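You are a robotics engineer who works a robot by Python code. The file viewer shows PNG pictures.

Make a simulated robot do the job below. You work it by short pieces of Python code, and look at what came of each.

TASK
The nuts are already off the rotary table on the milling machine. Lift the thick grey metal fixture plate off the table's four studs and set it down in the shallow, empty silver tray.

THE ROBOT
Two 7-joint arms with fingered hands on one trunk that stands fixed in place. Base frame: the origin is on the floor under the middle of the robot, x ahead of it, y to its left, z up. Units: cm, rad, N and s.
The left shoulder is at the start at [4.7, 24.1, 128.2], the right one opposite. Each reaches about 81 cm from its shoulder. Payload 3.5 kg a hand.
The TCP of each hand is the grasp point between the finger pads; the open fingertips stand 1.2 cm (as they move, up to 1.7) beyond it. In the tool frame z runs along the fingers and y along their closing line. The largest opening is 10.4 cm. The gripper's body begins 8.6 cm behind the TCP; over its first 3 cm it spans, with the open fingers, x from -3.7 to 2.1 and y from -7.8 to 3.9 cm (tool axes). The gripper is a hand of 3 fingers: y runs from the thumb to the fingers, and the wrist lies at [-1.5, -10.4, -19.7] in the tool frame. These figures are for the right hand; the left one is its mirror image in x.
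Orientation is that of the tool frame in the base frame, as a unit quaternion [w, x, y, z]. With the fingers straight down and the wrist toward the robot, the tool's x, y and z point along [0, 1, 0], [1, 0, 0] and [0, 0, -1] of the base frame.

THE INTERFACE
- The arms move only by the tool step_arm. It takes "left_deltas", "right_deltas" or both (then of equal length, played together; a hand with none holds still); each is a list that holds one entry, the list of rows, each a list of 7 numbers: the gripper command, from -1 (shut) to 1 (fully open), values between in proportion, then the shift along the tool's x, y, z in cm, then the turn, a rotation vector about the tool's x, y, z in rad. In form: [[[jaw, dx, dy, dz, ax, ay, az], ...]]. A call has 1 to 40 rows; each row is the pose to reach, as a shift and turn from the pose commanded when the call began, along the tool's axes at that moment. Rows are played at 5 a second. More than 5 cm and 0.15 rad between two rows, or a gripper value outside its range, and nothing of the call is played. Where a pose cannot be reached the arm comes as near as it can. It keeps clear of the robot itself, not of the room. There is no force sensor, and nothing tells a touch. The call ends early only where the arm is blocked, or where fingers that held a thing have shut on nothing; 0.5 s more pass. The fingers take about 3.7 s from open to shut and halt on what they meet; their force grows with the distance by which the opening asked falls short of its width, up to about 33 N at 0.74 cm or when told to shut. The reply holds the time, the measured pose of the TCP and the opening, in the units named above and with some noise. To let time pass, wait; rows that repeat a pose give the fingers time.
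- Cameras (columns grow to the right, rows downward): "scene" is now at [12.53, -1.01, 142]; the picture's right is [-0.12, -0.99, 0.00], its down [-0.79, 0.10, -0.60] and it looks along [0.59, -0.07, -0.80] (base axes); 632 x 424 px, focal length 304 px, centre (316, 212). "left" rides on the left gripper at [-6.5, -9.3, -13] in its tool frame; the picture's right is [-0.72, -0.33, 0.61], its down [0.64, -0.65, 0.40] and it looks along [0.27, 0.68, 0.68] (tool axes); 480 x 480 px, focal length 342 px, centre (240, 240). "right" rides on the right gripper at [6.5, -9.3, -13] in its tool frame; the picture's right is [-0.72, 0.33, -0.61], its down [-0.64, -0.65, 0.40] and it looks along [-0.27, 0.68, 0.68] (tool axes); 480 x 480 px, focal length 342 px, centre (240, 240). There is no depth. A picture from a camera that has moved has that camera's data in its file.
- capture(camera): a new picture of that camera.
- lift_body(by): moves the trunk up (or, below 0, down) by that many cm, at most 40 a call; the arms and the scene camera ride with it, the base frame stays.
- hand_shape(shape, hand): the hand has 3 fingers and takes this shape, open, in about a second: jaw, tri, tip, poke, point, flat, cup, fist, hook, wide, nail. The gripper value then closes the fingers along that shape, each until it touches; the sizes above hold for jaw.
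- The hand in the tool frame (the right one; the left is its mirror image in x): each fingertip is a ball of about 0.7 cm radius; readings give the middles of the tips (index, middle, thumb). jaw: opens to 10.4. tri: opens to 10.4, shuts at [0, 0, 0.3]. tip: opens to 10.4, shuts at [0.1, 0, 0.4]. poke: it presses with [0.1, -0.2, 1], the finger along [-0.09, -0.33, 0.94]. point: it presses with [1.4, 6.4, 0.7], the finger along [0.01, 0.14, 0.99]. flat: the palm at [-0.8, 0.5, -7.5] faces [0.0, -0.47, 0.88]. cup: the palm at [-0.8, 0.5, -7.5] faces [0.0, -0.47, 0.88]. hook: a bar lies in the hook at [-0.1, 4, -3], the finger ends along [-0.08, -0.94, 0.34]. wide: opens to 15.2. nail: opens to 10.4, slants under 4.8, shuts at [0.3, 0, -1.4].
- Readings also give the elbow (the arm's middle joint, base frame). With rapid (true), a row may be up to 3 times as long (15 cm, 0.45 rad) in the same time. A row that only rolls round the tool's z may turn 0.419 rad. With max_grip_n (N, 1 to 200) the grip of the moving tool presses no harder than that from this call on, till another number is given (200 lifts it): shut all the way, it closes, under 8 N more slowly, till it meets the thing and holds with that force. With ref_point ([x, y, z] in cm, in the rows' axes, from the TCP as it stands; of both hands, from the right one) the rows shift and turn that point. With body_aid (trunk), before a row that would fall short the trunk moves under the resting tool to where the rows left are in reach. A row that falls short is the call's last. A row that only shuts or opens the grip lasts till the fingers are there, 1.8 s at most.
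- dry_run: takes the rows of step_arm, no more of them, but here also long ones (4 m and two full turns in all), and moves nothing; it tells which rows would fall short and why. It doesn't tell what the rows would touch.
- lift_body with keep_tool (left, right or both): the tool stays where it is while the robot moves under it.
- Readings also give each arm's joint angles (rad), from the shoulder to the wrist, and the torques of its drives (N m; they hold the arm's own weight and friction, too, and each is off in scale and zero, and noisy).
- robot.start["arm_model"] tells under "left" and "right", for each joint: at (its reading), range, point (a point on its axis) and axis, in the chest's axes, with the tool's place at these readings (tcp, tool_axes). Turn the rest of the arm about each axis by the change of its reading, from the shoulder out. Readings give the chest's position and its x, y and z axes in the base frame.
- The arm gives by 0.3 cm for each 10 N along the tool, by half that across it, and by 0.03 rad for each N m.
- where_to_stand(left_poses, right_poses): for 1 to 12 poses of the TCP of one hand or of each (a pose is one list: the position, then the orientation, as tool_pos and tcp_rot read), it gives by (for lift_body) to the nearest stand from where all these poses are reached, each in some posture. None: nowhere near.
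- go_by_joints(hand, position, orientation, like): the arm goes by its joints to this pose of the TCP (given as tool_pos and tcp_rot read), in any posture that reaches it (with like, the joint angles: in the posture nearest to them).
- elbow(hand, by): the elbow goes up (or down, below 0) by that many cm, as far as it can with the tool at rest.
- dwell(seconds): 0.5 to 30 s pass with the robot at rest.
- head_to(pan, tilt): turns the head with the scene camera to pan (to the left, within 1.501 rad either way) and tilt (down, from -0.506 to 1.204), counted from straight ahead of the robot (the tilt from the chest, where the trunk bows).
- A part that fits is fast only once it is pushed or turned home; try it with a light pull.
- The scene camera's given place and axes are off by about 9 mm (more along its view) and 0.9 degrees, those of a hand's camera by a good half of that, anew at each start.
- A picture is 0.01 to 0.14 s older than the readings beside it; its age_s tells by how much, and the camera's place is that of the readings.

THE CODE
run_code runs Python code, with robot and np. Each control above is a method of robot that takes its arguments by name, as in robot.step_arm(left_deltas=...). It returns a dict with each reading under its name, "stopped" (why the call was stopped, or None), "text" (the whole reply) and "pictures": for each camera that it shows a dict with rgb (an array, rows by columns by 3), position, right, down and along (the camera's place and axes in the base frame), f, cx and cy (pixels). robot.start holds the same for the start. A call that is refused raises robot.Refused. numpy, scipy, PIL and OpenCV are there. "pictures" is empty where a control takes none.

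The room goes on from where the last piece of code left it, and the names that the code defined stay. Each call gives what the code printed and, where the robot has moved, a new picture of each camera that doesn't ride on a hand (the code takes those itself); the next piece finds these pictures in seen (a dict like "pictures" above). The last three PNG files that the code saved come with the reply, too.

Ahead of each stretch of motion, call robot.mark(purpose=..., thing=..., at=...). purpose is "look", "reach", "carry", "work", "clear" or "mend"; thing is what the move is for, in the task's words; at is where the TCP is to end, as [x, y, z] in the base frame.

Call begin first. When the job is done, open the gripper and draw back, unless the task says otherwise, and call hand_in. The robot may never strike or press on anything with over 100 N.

Request:
begin()

```text
The code runs in /workdir/runs/start0.
time: 0.0
left_tool_pos: [46.53, 8.48, 129.41]
left_tcp_rot: [-0.001, 0.707, 0.707, 0.0]
left_opening: 10.36
left_shape: jaw
left_fingertips: [[-0.64, 5.76, 0.32], [1.08, 5.87, 0.43], [-0.03, -5.88, 0.18]]
left_joint angles: [1.773, 0.377, -0.99, 1.812, 1.152, -2.011, 1.199]
left_joint torques: [11.93, 0.29, 4.66, -1.12, -0.51, 0.34, 0.11]
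left_elbow: [33.04, 32.78, 133.6]
right_tool_pos: [39.7, -25.62, 123.48]
right_tcp_rot: [0.0, 0.706, 0.708, 0.0]
right_opening: 10.34
right_shape: jaw
right_fingertips: [[0.6, 5.88, 0.33], [-1.12, 5.9, 0.43], [-0.02, -5.92, 0.22]]
right_joint angles: [-0.024, 2.285, 0.45, 2.3, 1.712, -0.932, 1.1]
right_joint torques: [7.08, 5.7, 3.61, -3.49, -0.25, 0.37, 0.07]
right_elbow: [9.36, -45.96, 148.2]
trunk travel left (down, up): [-37.7, 37.7]
chest position: [2.72, -0.02, 128.42]
chest axes: [[0.9973, 0.0, -0.0739], [0.0, 1.0, 0.0], [0.0739, 0.0, 0.9973]]
head pan, tilt: [-0.124, 0.929]
at 0 s; pictures: scene
```

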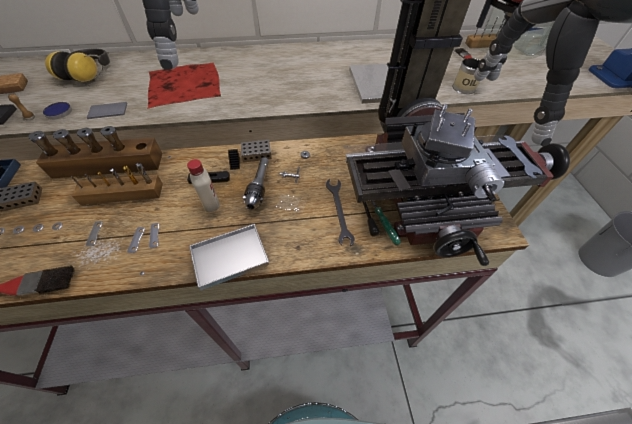

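```python
from PIL import Image
import json
print(robot.start.keys())
print(robot.start['arm_model'])
P0=robot.start['pictures']['scene']
print({k:v for k,v in P0.items() if k!='rgb'})
def crop(p,box,s,name):
    im=Image.fromarray(np.asarray(p['rgb']).astype(np.uint8)).crop(box)
    im=im.resize((im.width*s,im.height*s),Image.BICUBIC); im.save(name)
crop(P0,(340,70,580,280),5,'a.png')
r=robot.capture(camera='right'); PR0=r['pictures']['right']; crop(PR0,(0,0,480,480),2,'b.png')
print({k:v for k,v in PR0.items() if k!='rgb'})
r=robot.capture(camera='left'); PL0=r['pictures']['left']; crop(PL0,(0,0,480,480),2,'c.png')
print({k:v for k,v in PL0.items() if k!='rgb'})
```

```text
dict_keys(['stopped', 'text', 'time', 'left_tool_pos', 'left_tcp_rot', 'left_opening', 'left_shape', 'left_fingertips', 'left_joint angles', 'left_joint torques', 'left_elbow', 'right_tool_pos', 'right_tcp_rot', 'right_opening', 'right_shape', 'right_fingertips', 'right_joint angles', 'right_joint torques', 'right_elbow', 'trunk travel left (down, up)', 'chest position', 'chest axes', 'head pan, tilt', 'pictures', 'arm_model'])
{'left': {'at': [1.77308, 0.37664, -0.99047, 1.81165, 1.15122, -2.0101, 1.19904], 'range': [[-1.15192, 2.96706], [-0.40143, 2.56563], [-2.56563, 2.56563], [0.03491, 2.51327], [-2.86234, 2.86234], [-2.00713, 2.00713], [-3.00197, 3.00197]], 'point': [[2.0, 17.35, 0.0], [2.0, 24.05, 0.0], [10.24, 27.38, 1.69], [30.02, 32.91, 7.36], [32.41, 25.9, 13.07], [31.81, 9.94, 23.24], [35.44, 9.94, 19.1]], 'axis': [[0.0, -1.0, 0.0], [-0.2009, 0.0, 0.9796], [-0.9109, -0.3679, -0.1869], [0.3656, -0.5099, -0.7787], [0.0316, 0.8429, -0.5371], [-0.7006, -0.3645, -0.6134], [-0.6586, -0.0003, 0.7525]], 'slides': [False, False, False, False, False, False, False], 'tcp': [43.67, 8.43, 4.33], 'tool_axes':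 [[-0.0013, 1.0, -0.0007], [0.9973, 0.0013, 0.0731], [0.0731, -0.0006, -0.9973]]}, 'right': {'at': [-0.02513, 2.28411, 0.4496, 2.30104, 1.71269, -0.93183, 1.10008], 'range': [[-1.15192, 2.96706], [-0.40143, 2.56563], [-2.56563, 2.56563], [0.03491, 2.51327], [-2.86234, 2.86234], [-2.00713, 2.00713], [-3.00197, 3.00197]], 'point': [[2.0, -17.35, 0.0], [2.0, -24.05, 0.0], [2.15, -30.89, 5.92], [5.1, -46.04, 20.61], [12.81, -40.73, 20.74], [25.42, -27.17, 16.79], [29.04, -27.16, 12.66]], 'axis': [[0.0, -1.0, 0.0], [-0.9997, 0.0, 0.025], [0.0164, -0.7562, 0.6542], [-0.4175, 0.5893, 0.6917], [0.6659, 0.7163, -0.2084], [0.6711, -0.4531, 0.5868], [0.6587, 0.0013, -0.7524]], 'slides': [False, False, False, False, False, False, False], 'tcp': [37.28, -25.63, -2.11], 'tool_axes': [[-0.0011, 1.0, 0.0007], [0.9973, 0.0011, 0.0733], [0.0733, 0.0008, -0.9973]]}}
{'position': array([ 12.53,  -1.01, 142.  ]), 'right': array([-0.1244, -0.9922,  0.    ]), 'down': array([-0.7944,  0.0996, -0.5992]), 'along': array([ 0.5946, -0.0745, -0.8006]), 'f': 303.9, 'cx': 316.0, 'cy': 212.0, 'age_s': 0.047}
{'position': array([ 30.33, -19.31, 136.47]), 'right': array([ 0.3273, -0.7183,  0.614 ]), 'down': array([-0.652 , -0.6419, -0.4035]), 'along': array([ 0.684 , -0.2682, -0.6784]), 'f': 341.8, 'cx': 240.0, 'cy': 240.0, 'age_s': 0.047}
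{'position': array([ 37.25,   1.9 , 142.37]), 'right': array([-0.3263, -0.7197, -0.6128]), 'down': array([-0.6534,  0.6402, -0.4039]), 'along': array([ 0.683 ,  0.2687, -0.6792]), 'f': 341.8, 'cx': 240.0, 'cy': 240.0, 'age_s': 0.021}
at 0 s; pictures: a.png, b.png, c.png
```

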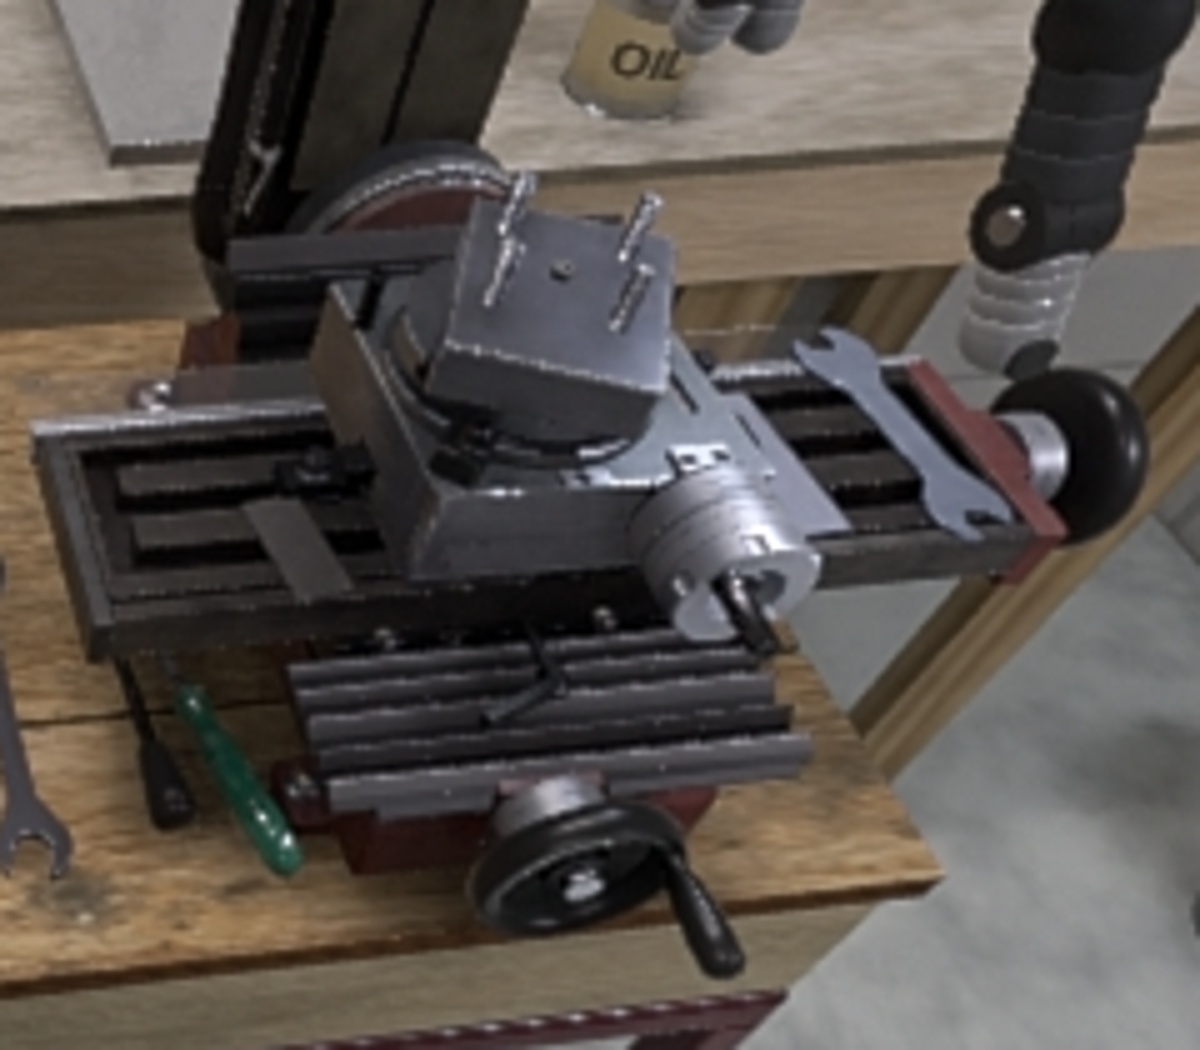

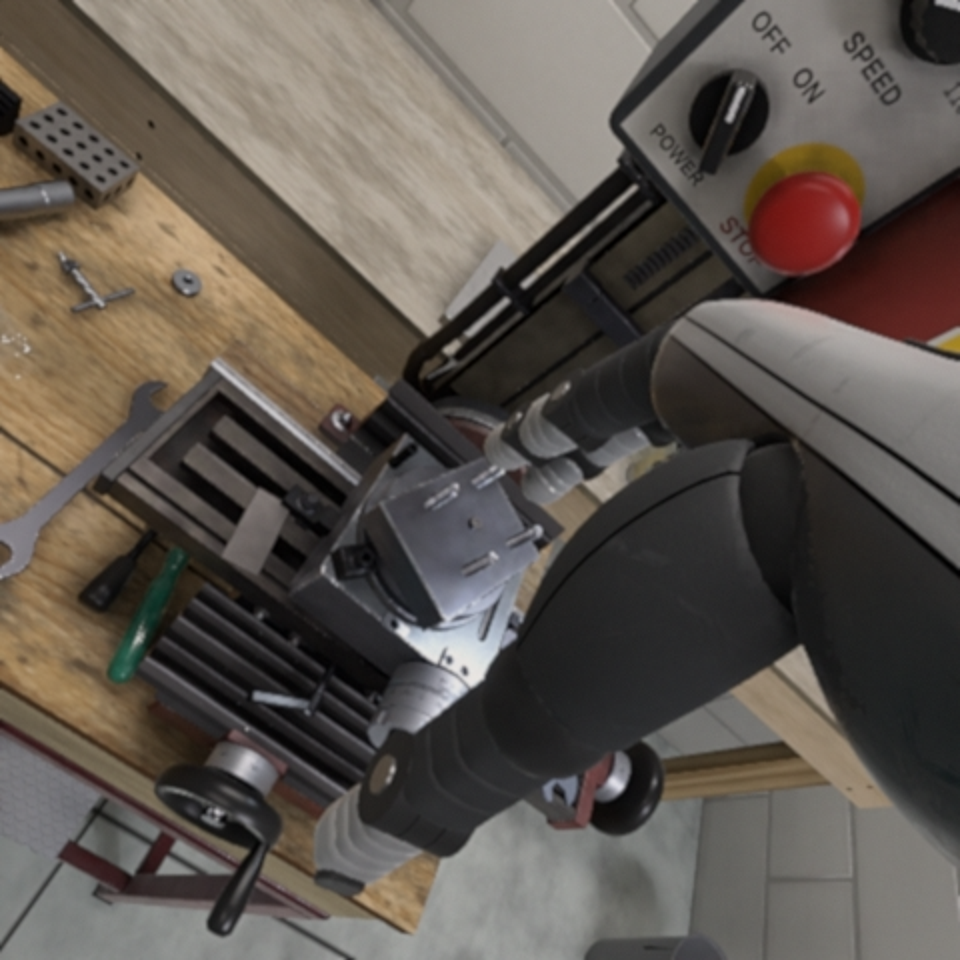

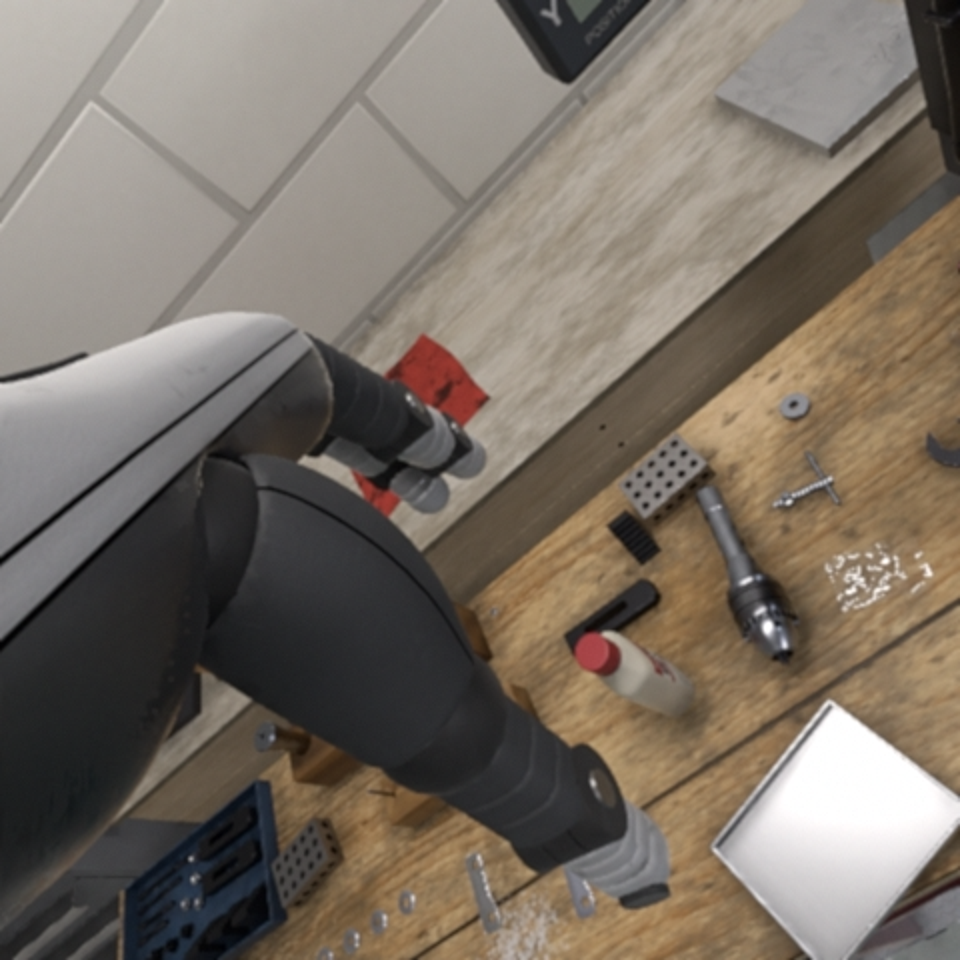

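```python
def cap(cam,n=6):
    ims=[]
    for i in range(n):
        p=robot.capture(camera=cam)['pictures'][cam]; ims.append(np.asarray(p['rgb']).astype(float))
    p=dict(p); p['rgb']=np.mean(ims,0); return p
from PIL import ImageDraw
def cropg(p,box,s,name,pts=None,step=10,gamma=1.0):
    a=np.asarray(p['rgb']).astype(float)
    a=255*(np.clip(a,0,255)/255)**gamma
    im=Image.fromarray(a.astype(np.uint8)).crop(box)
    im=im.resize((im.width*s,im.height*s),Image.BICUBIC)
    d=ImageDraw.Draw(im)
    for x in range((box[0]//step+1)*step,box[2],step):
        X=(x-box[0])*s; d.line([(X,0),(X,8)],fill='yellow'); d.text((X+2,8),str(x),fill='yellow')
    for y in range((box[1]//step+1)*step,box[3],step):
        Y=(y-box[1])*s; d.line([(0,Y),(8,Y)],fill='yellow'); d.text((10,Y-5),str(y),fill='yellow')
    if pts is not None:
        for q in pts:
            X=(q[0]-box[0])*s;Y=(q[1]-box[1])*s
            d.ellipse([X-3,Y-3,X+3,Y+3],outline='red')
    im.save(name)
S0=cap('scene');R0=cap('right');L0=cap('left')
cropg(S0,(410,95,490,175),12,'a.png',gamma=0.8)
cropg(R0,(170,215,290,335),8,'b.png',gamma=0.8)
cropg(S0,(180,215,280,295),10,'c.png')
```

```text
at 0 s; pictures: a.png, b.png, c.png
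```

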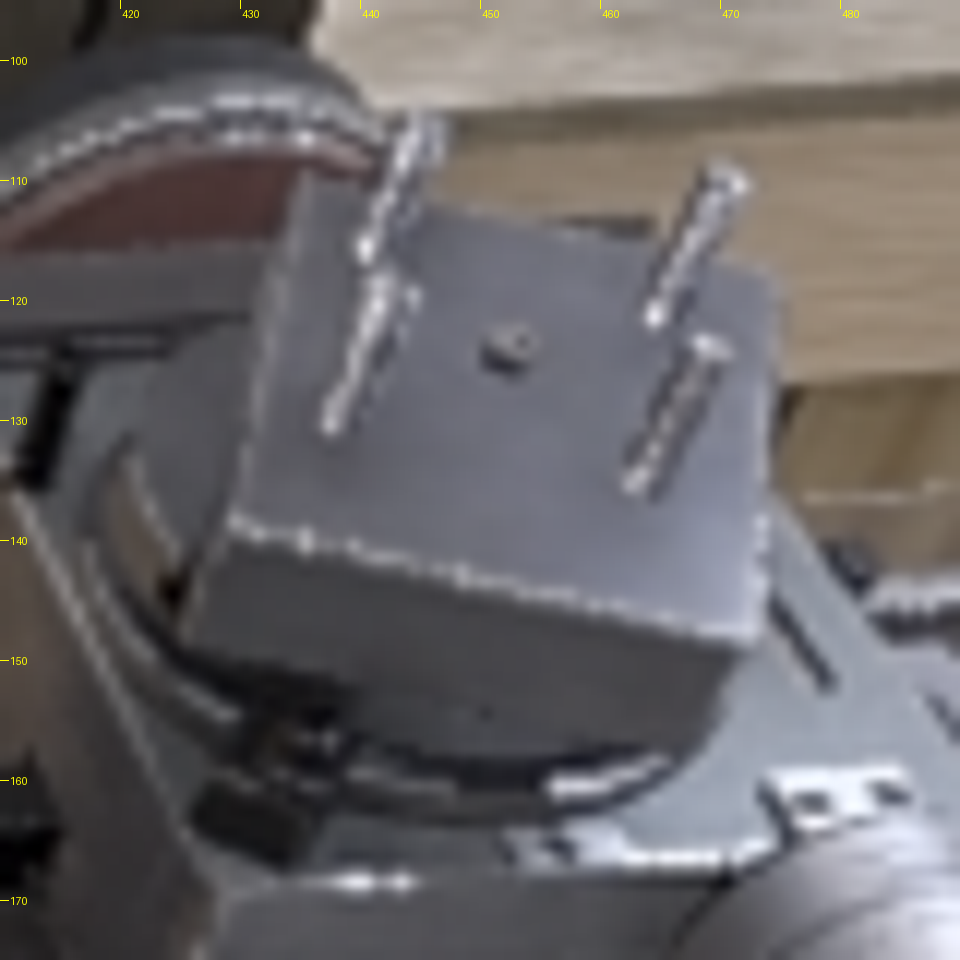

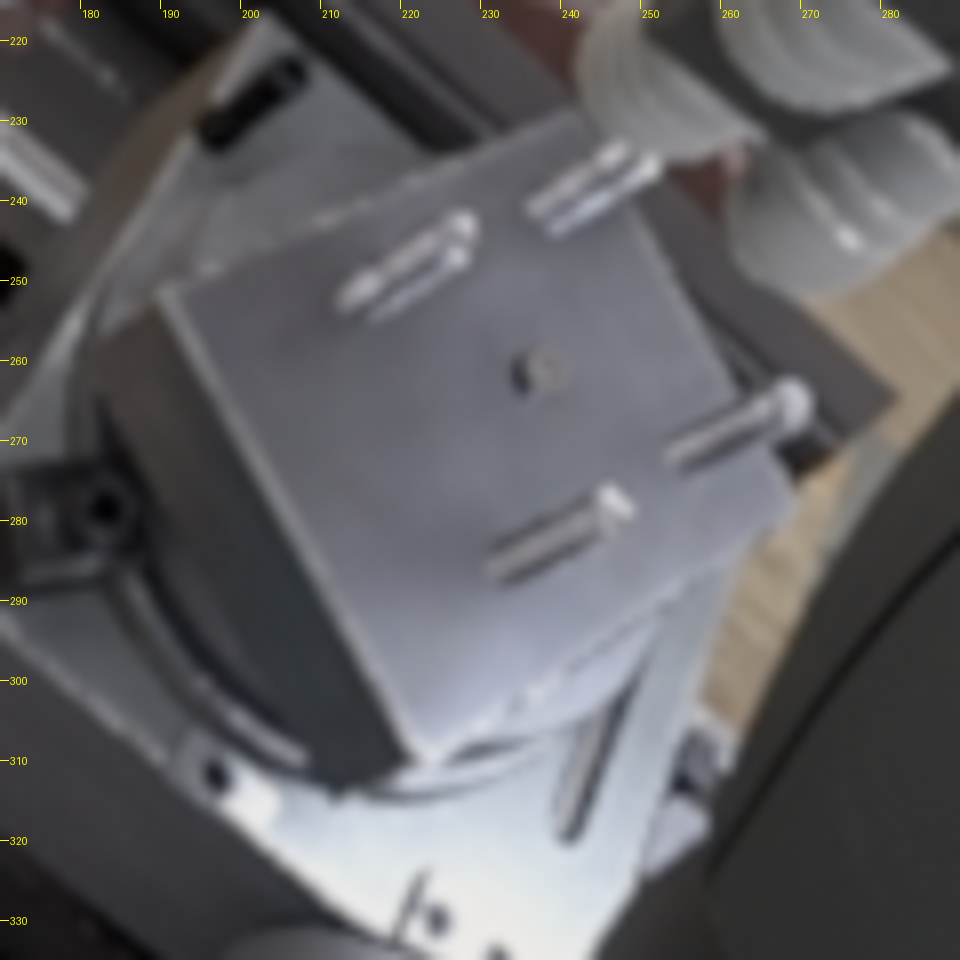

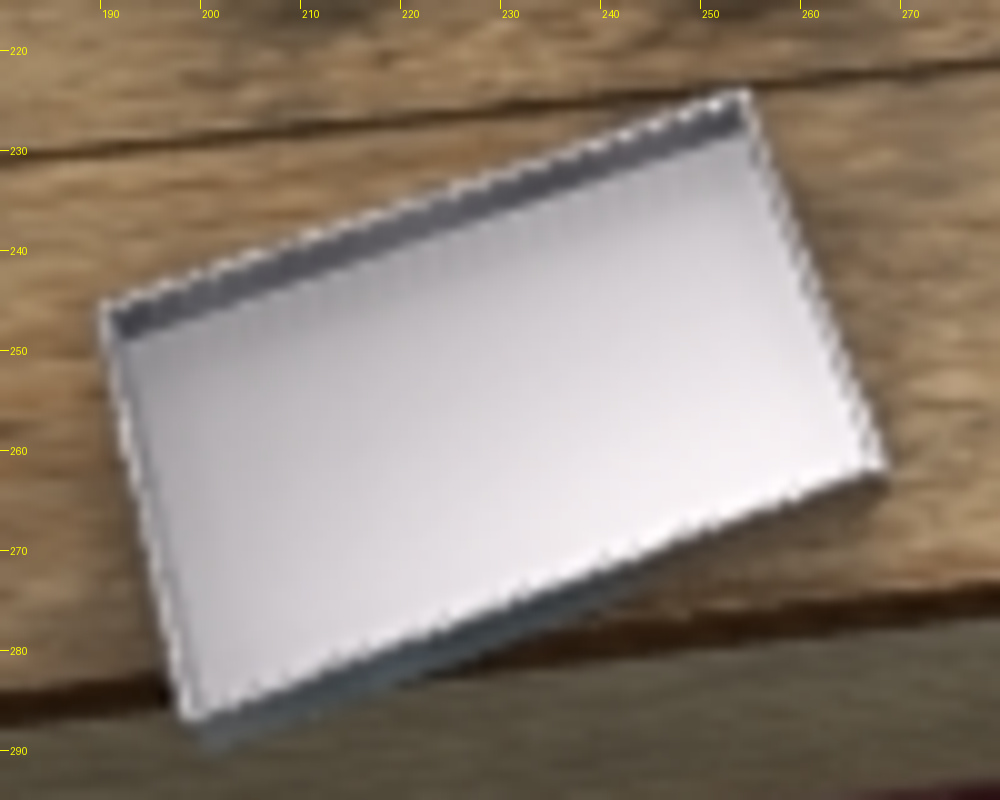

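```python
np.set_printoptions(precision=2,suppress=True,linewidth=160)
def ray(p,u,v):
    d=p['along']+p['right']*(u-p['cx'])/p['f']+p['down']*(v-p['cy'])/p['f']
    return np.array(p['position'],float),d/np.linalg.norm(d)
def tri(*obs):
    A=np.zeros((3,3));b=np.zeros(3);rs=[]
    for p,(u,v) in obs:
        o,d=ray(p,u,v);M=np.eye(3)-np.outer(d,d);A+=M;b+=M@o;rs.append((o,M))
    X=np.linalg.solve(A,b)
    return X,[round(float(np.linalg.norm(M@(X-o))),2) for o,M in rs]
def proj(p,X):
    d=np.asarray(X,float)-p['position'];z=d@p['along']
    return np.stack([p['cx']+p['f']*(d@p['right'])/z,p['cy']+p['f']*(d@p['down'])/z],-1)
def onz(p,uv,z):
    o,d=ray(p,*uv);return o+d*(z-o[2])/d[2]
def sa(x,y):return (410+x/12,95+y/12)
def rb(x,y):return (170+x/8,215+y/8)
corr={'NL':(sa(232,522),rb(163,293)),'NR':(sa(755,641),rb(428,764)),'FR':(sa(778,277),rb(797,497)),'FL':(sa(303,172),rb(572,110)),
'ctr':(sa(510,345),rb(543,370)),'sNLtop':(sa(395,285),rb(462,235)),'sFLtop':(sa(428,128),rb(638,160)),'sFRtop':(sa(728,180),rb(790,400)),'sNRtop':(sa(707,347),rb(614,503)),
'sNLb':(sa(340,430),rb(357,308)),'sNRb':(sa(640,487),rb(497,572)),'sFRb':(sa(660,318),rb(673,460)),'sFLb':(sa(372,250),rb(540,220)),
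'NLbot':(sa(180,640),rb(92,345))}
for k,(a,b) in corr.items(): print(k,*tri((S0,a),(R0,b)))
cropg(L0,(340,330,480,480),7,'a.png')
cropg(S0,(170,130,370,260),6,'b.png')
cropg(R0,(0,30,240,300),4,'c.png',step=20)
```

```text
NL [ 53.96 -26.79 105.8 ] [0.45, 0.45]
NR [ 51.11 -34.08 105.04] [0.46, 0.46]
FR [ 59.57 -38.17 105.26] [0.62, 0.62]
FL [ 62.15 -30.91 106.07] [0.48, 0.48]
ctr [ 57.55 -32.62 105.84] [0.49, 0.49]
sNLtop [ 56.47 -29.56 108.06] [0.5, 0.5]
sFLtop [ 60.01 -31.45 108.25] [0.47, 0.47]
sFRtop [ 58.52 -35.76 107.98] [0.54, 0.54]
sNRtop [ 54.66 -33.73 107.85] [0.52, 0.52]
sNLb [ 56.5  -29.61 105.3 ] [0.48, 0.48]
sNRb [ 54.35 -33.59 105.39] [0.42, 0.42]
sFRb [ 58.21 -35.52 105.57] [0.47, 0.47]
sFLb [ 60.01 -31.35 105.91] [0.39, 0.39]
NLbot [ 54.54 -26.99 102.96] [0.48, 0.48]
at 0 s; pictures: a.png, b.png, c.png
```

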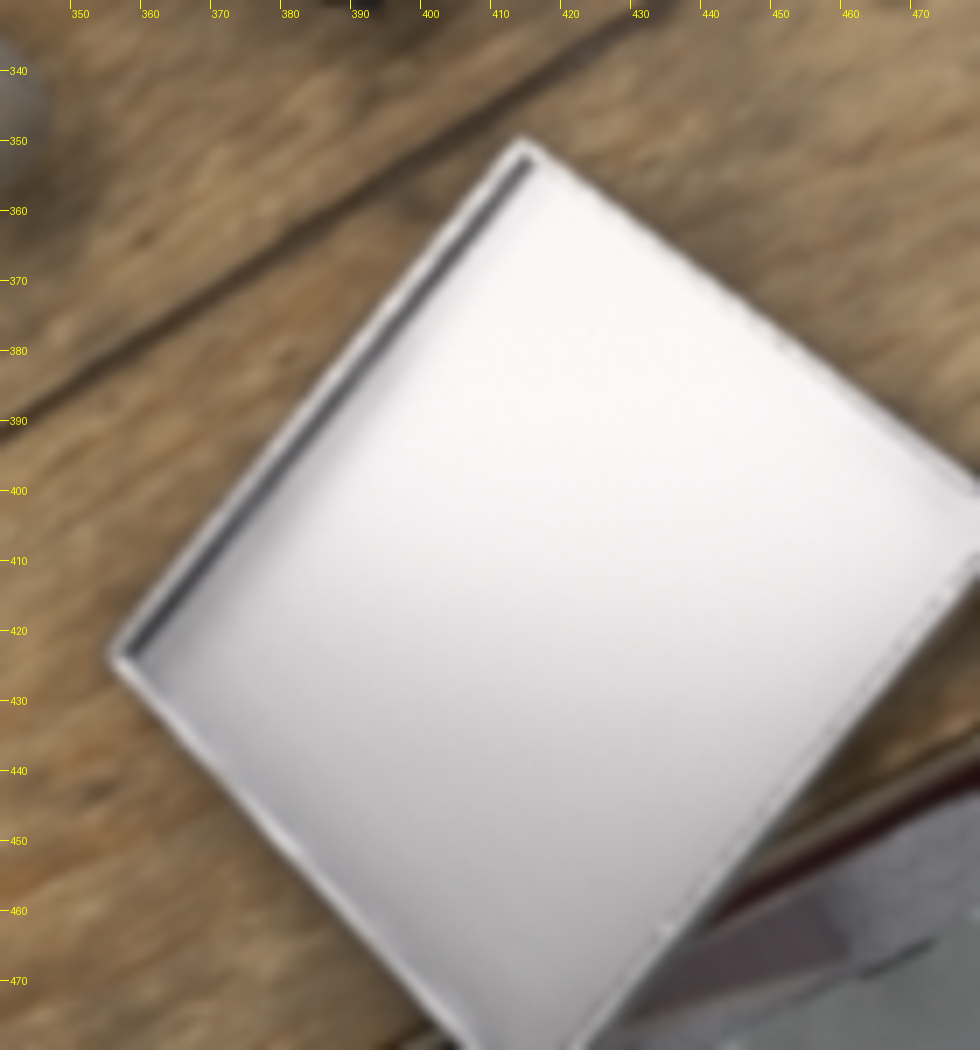

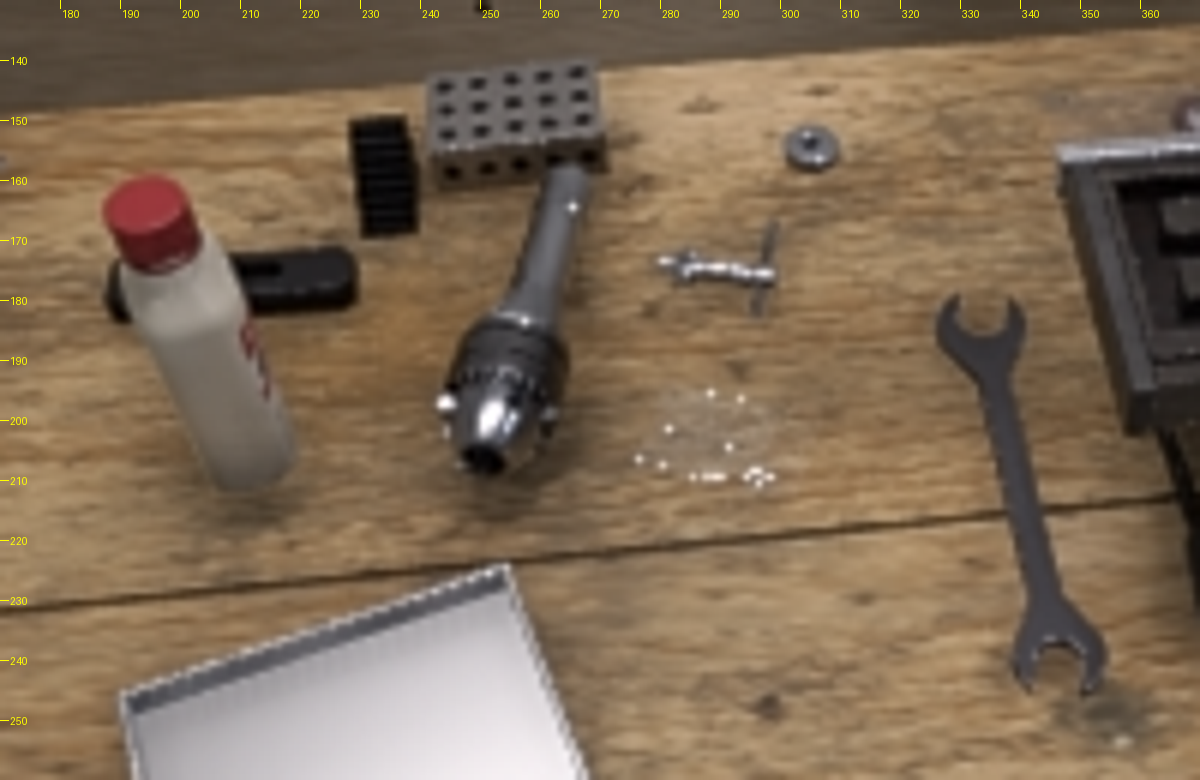

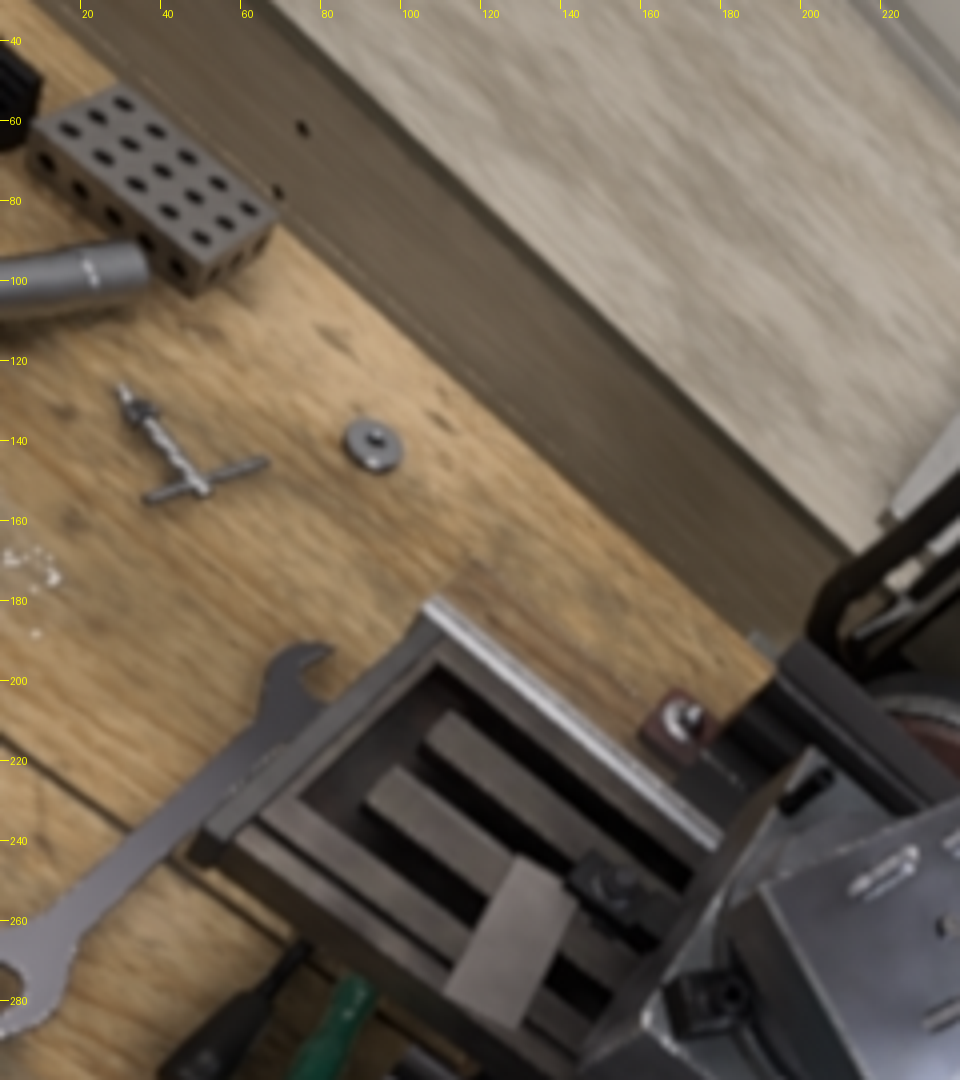

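```python
cropg(L0,(270,180,480,370),5,'a.png')
cropg(S0,(330,0,632,160),4,'b.png',step=20,gamma=0.7)
cropg(L0,(330,0,480,150),6,'c.png',step=20)
```

```text
at 0 s; pictures: a.png, b.png, c.png
```

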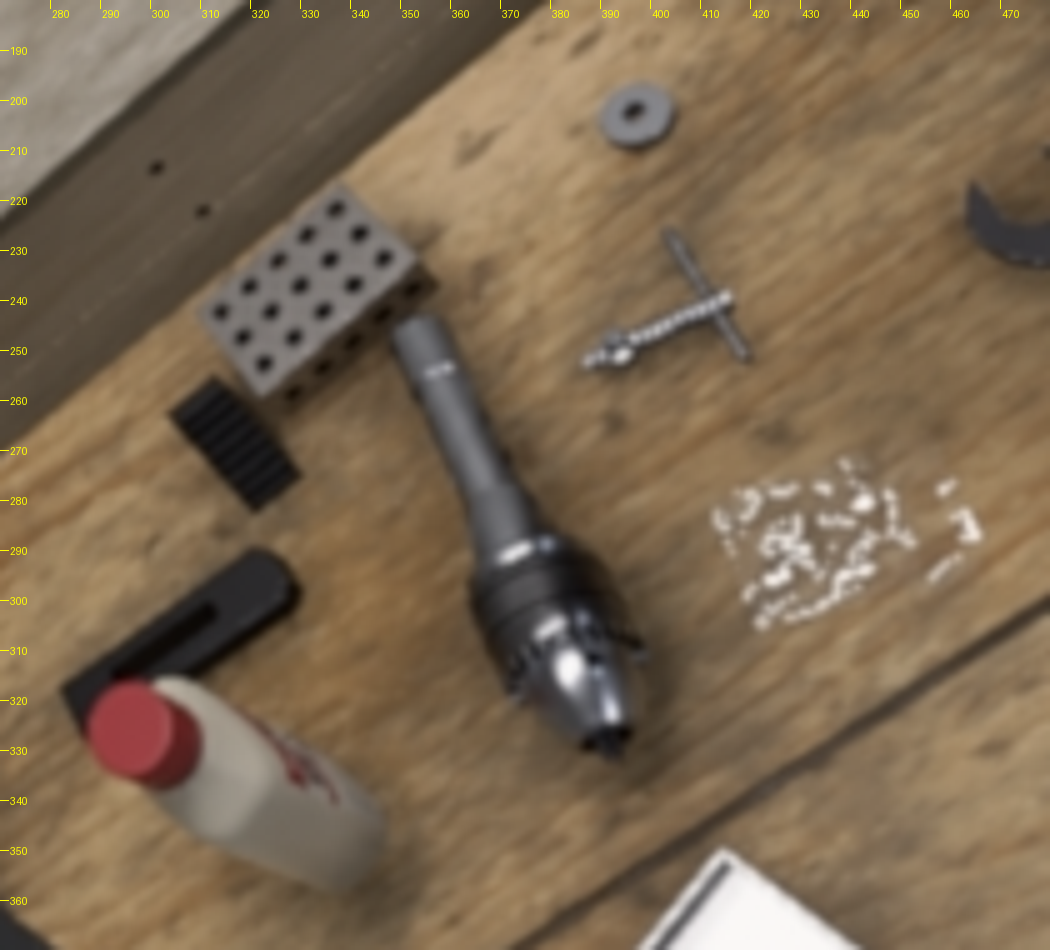

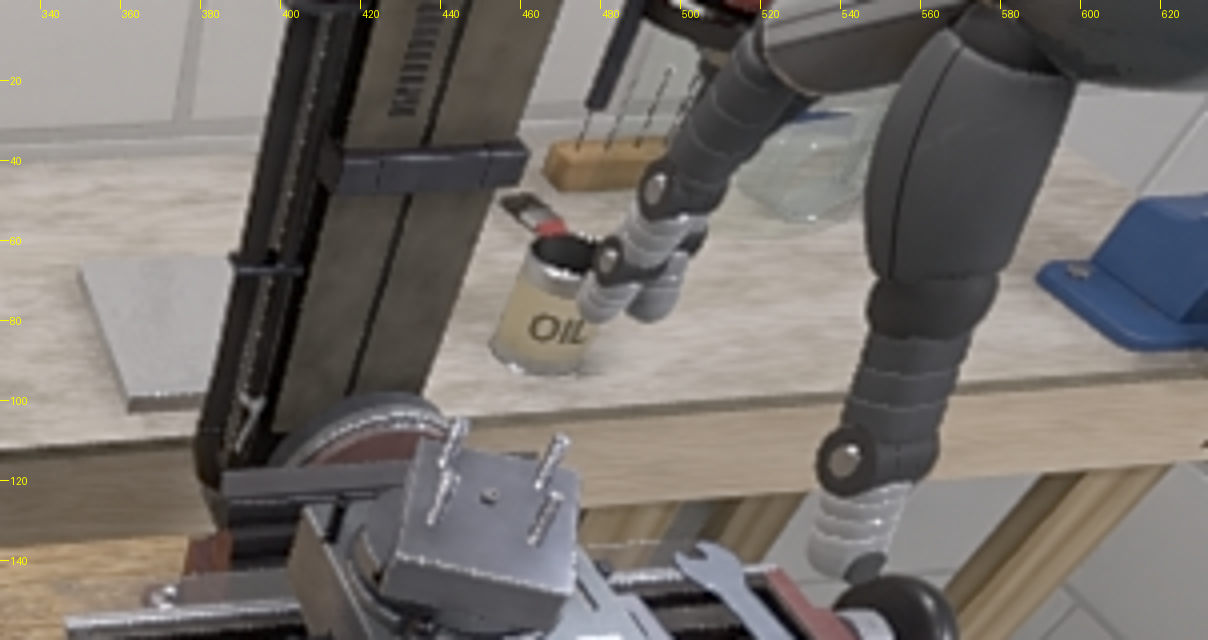

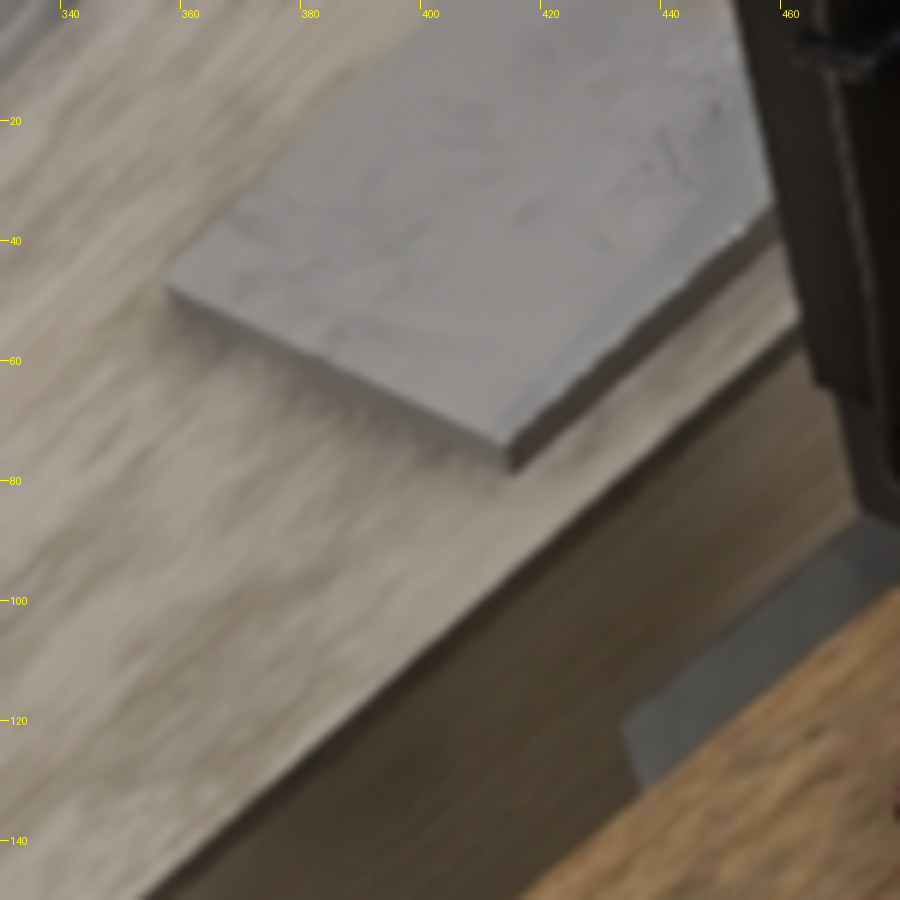

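```python
cropg(R0,(0,240,260,480),4,'a.png',step=20,gamma=0.7)
cropg(S0,(340,140,580,280),5,'b.png',step=20,gamma=0.7)
cropg(R0,(220,0,480,260),4,'c.png',step=20,gamma=0.7)
```

```text
at 0 s; pictures: a.png, b.png, c.png
```

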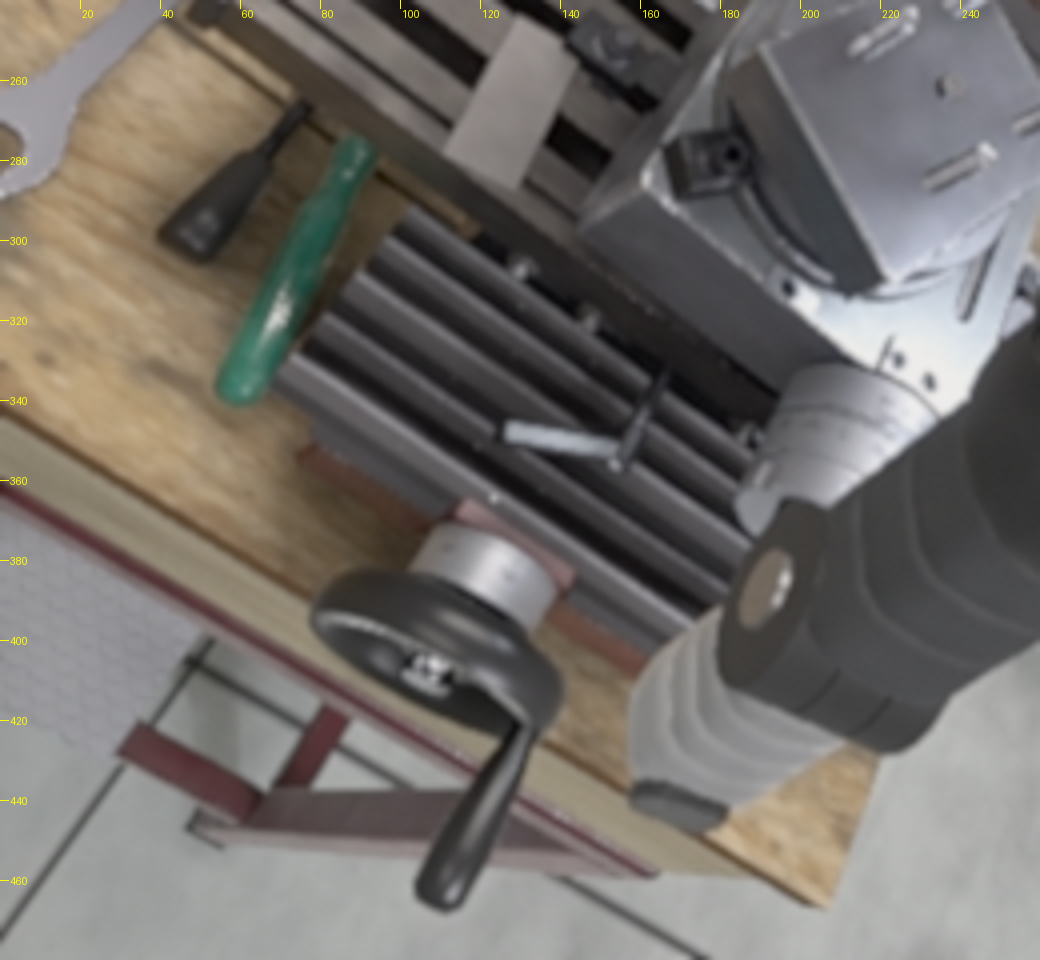

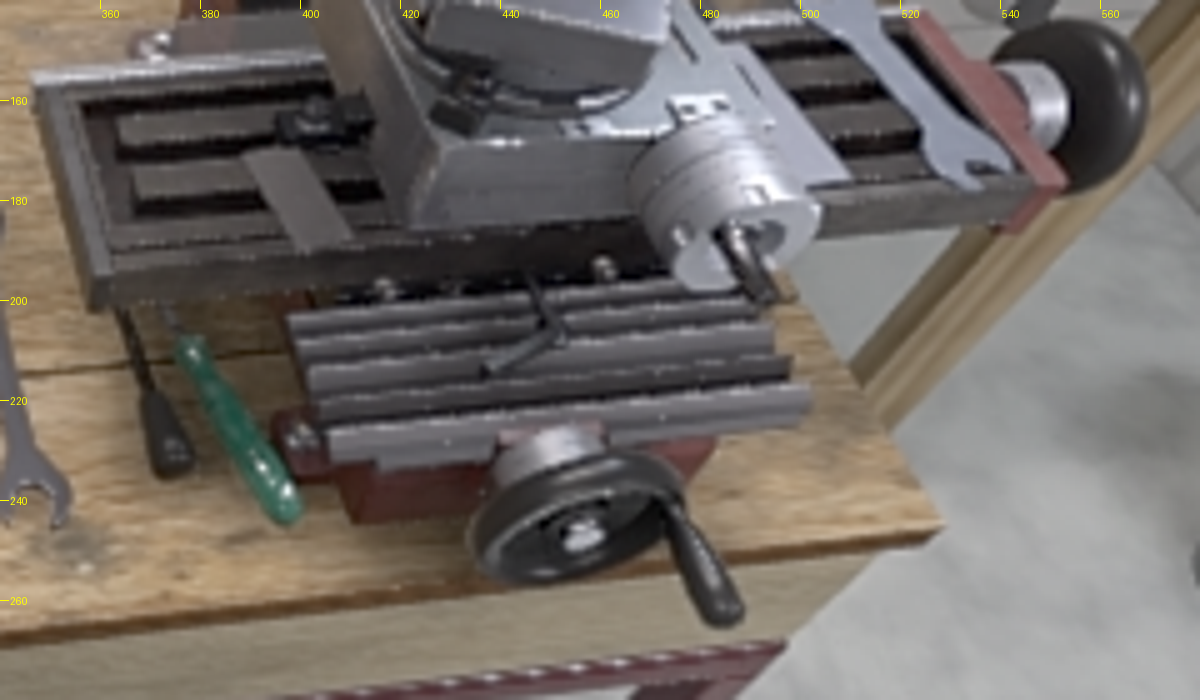

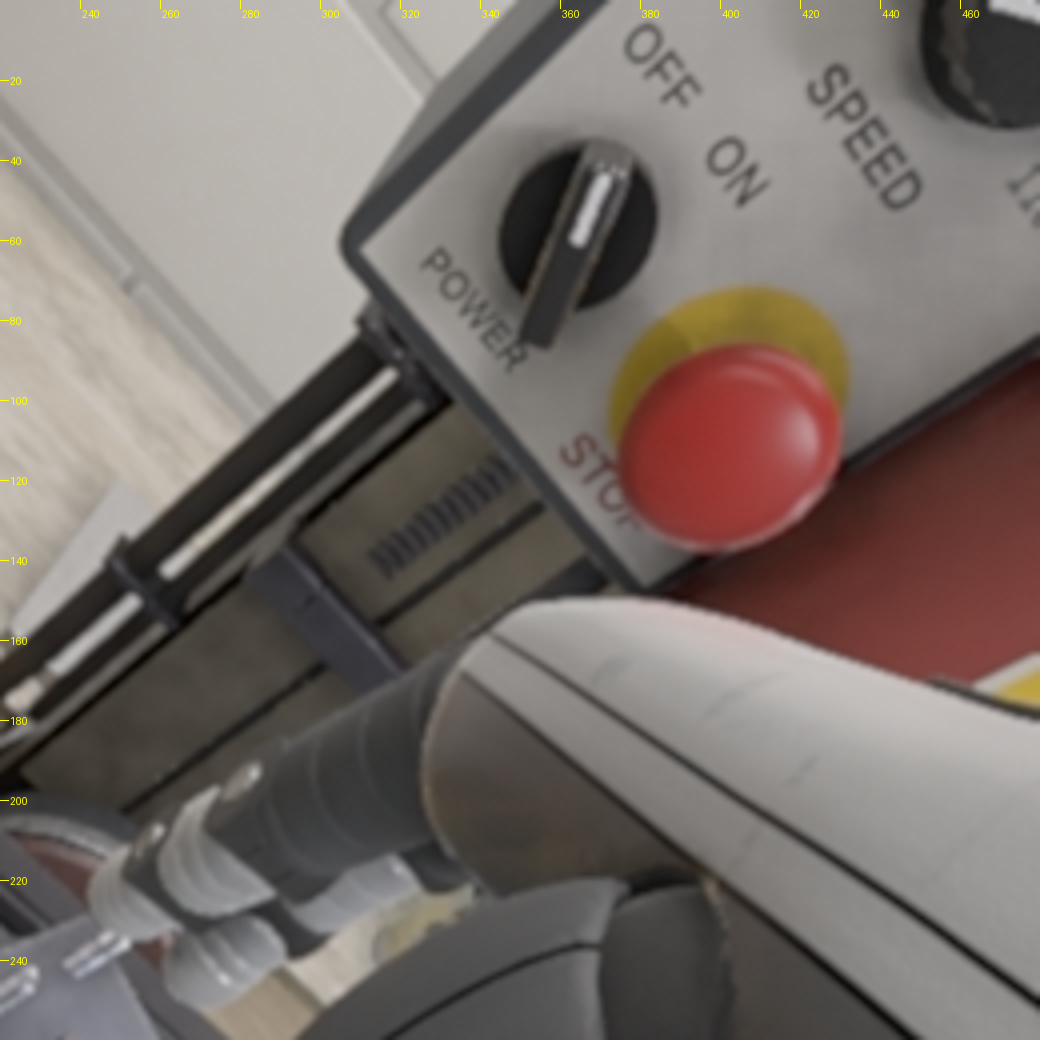

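```python
robot.mark(purpose='look',thing='milling machine head above the fixture plate',at=[39.7,-25.6,123.5])
r=robot.head_to(pan=-0.35,tilt=0.58)
print(r['text'])
S1=cap('scene')
print({k:v for k,v in S1.items() if k!='rgb'})
cropg(S1,(0,0,632,424),2,'a.png',step=40,gamma=0.8)
cropg(S1,(290,0,530,280),4,'b.png',step=20,gamma=0.7)
```

```text
time: 1.2
left_tool_pos: [46.53, 8.48, 129.41]
left_tcp_rot: [-0.001, 0.707, 0.707, 0.0]
left_opening: 10.36
left_shape: jaw
left_fingertips: [[-0.64, 5.76, 0.32], [1.08, 5.87, 0.43], [-0.03, -5.88, 0.18]]
left_joint angles: [1.773, 0.377, -0.99, 1.812, 1.152, -2.011, 1.199]
left_joint torques: [11.71, 0.04, 4.69, -1.19, -0.53, 0.29, 0.09]
left_elbow: [33.04, 32.78, 133.6]
right_tool_pos: [39.7, -25.63, 123.48]
right_tcp_rot: [0.0, 0.706, 0.708, 0.0]
right_opening: 10.34
right_shape: jaw
right_fingertips: [[0.6, 5.88, 0.33], [-1.12, 5.9, 0.43], [-0.02, -5.92, 0.22]]
right_joint angles: [-0.024, 2.285, 0.45, 2.3, 1.712, -0.932, 1.1]
right_joint torques: [7.04, 5.63, 3.59, -3.46, -0.24, 0.37, 0.04]
right_elbow: [9.36, -45.96, 148.2]
trunk travel left (down, up): [-37.7, 37.7]
chest position: [2.72, -0.02, 128.42]
chest axes: [[0.9973, 0.0, -0.0739], [0.0, 1.0, 0.0], [0.0739, 0.0, 0.9973]]
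head pan, tilt: [-0.351, 0.579]
{'position': array([ 13.79,  -3.43, 145.19]), 'right': array([-0.34, -0.94,  0.  ]), 'down': array([-0.51,  0.19, -0.84]), 'along': array([ 0.79, -0.29, -0.55]), 'f': 303.9, 'cx': 316.0, 'cy': 212.0, 'age_s': 0.041}
at 1 s; pictures: scene, a.png, b.png
```

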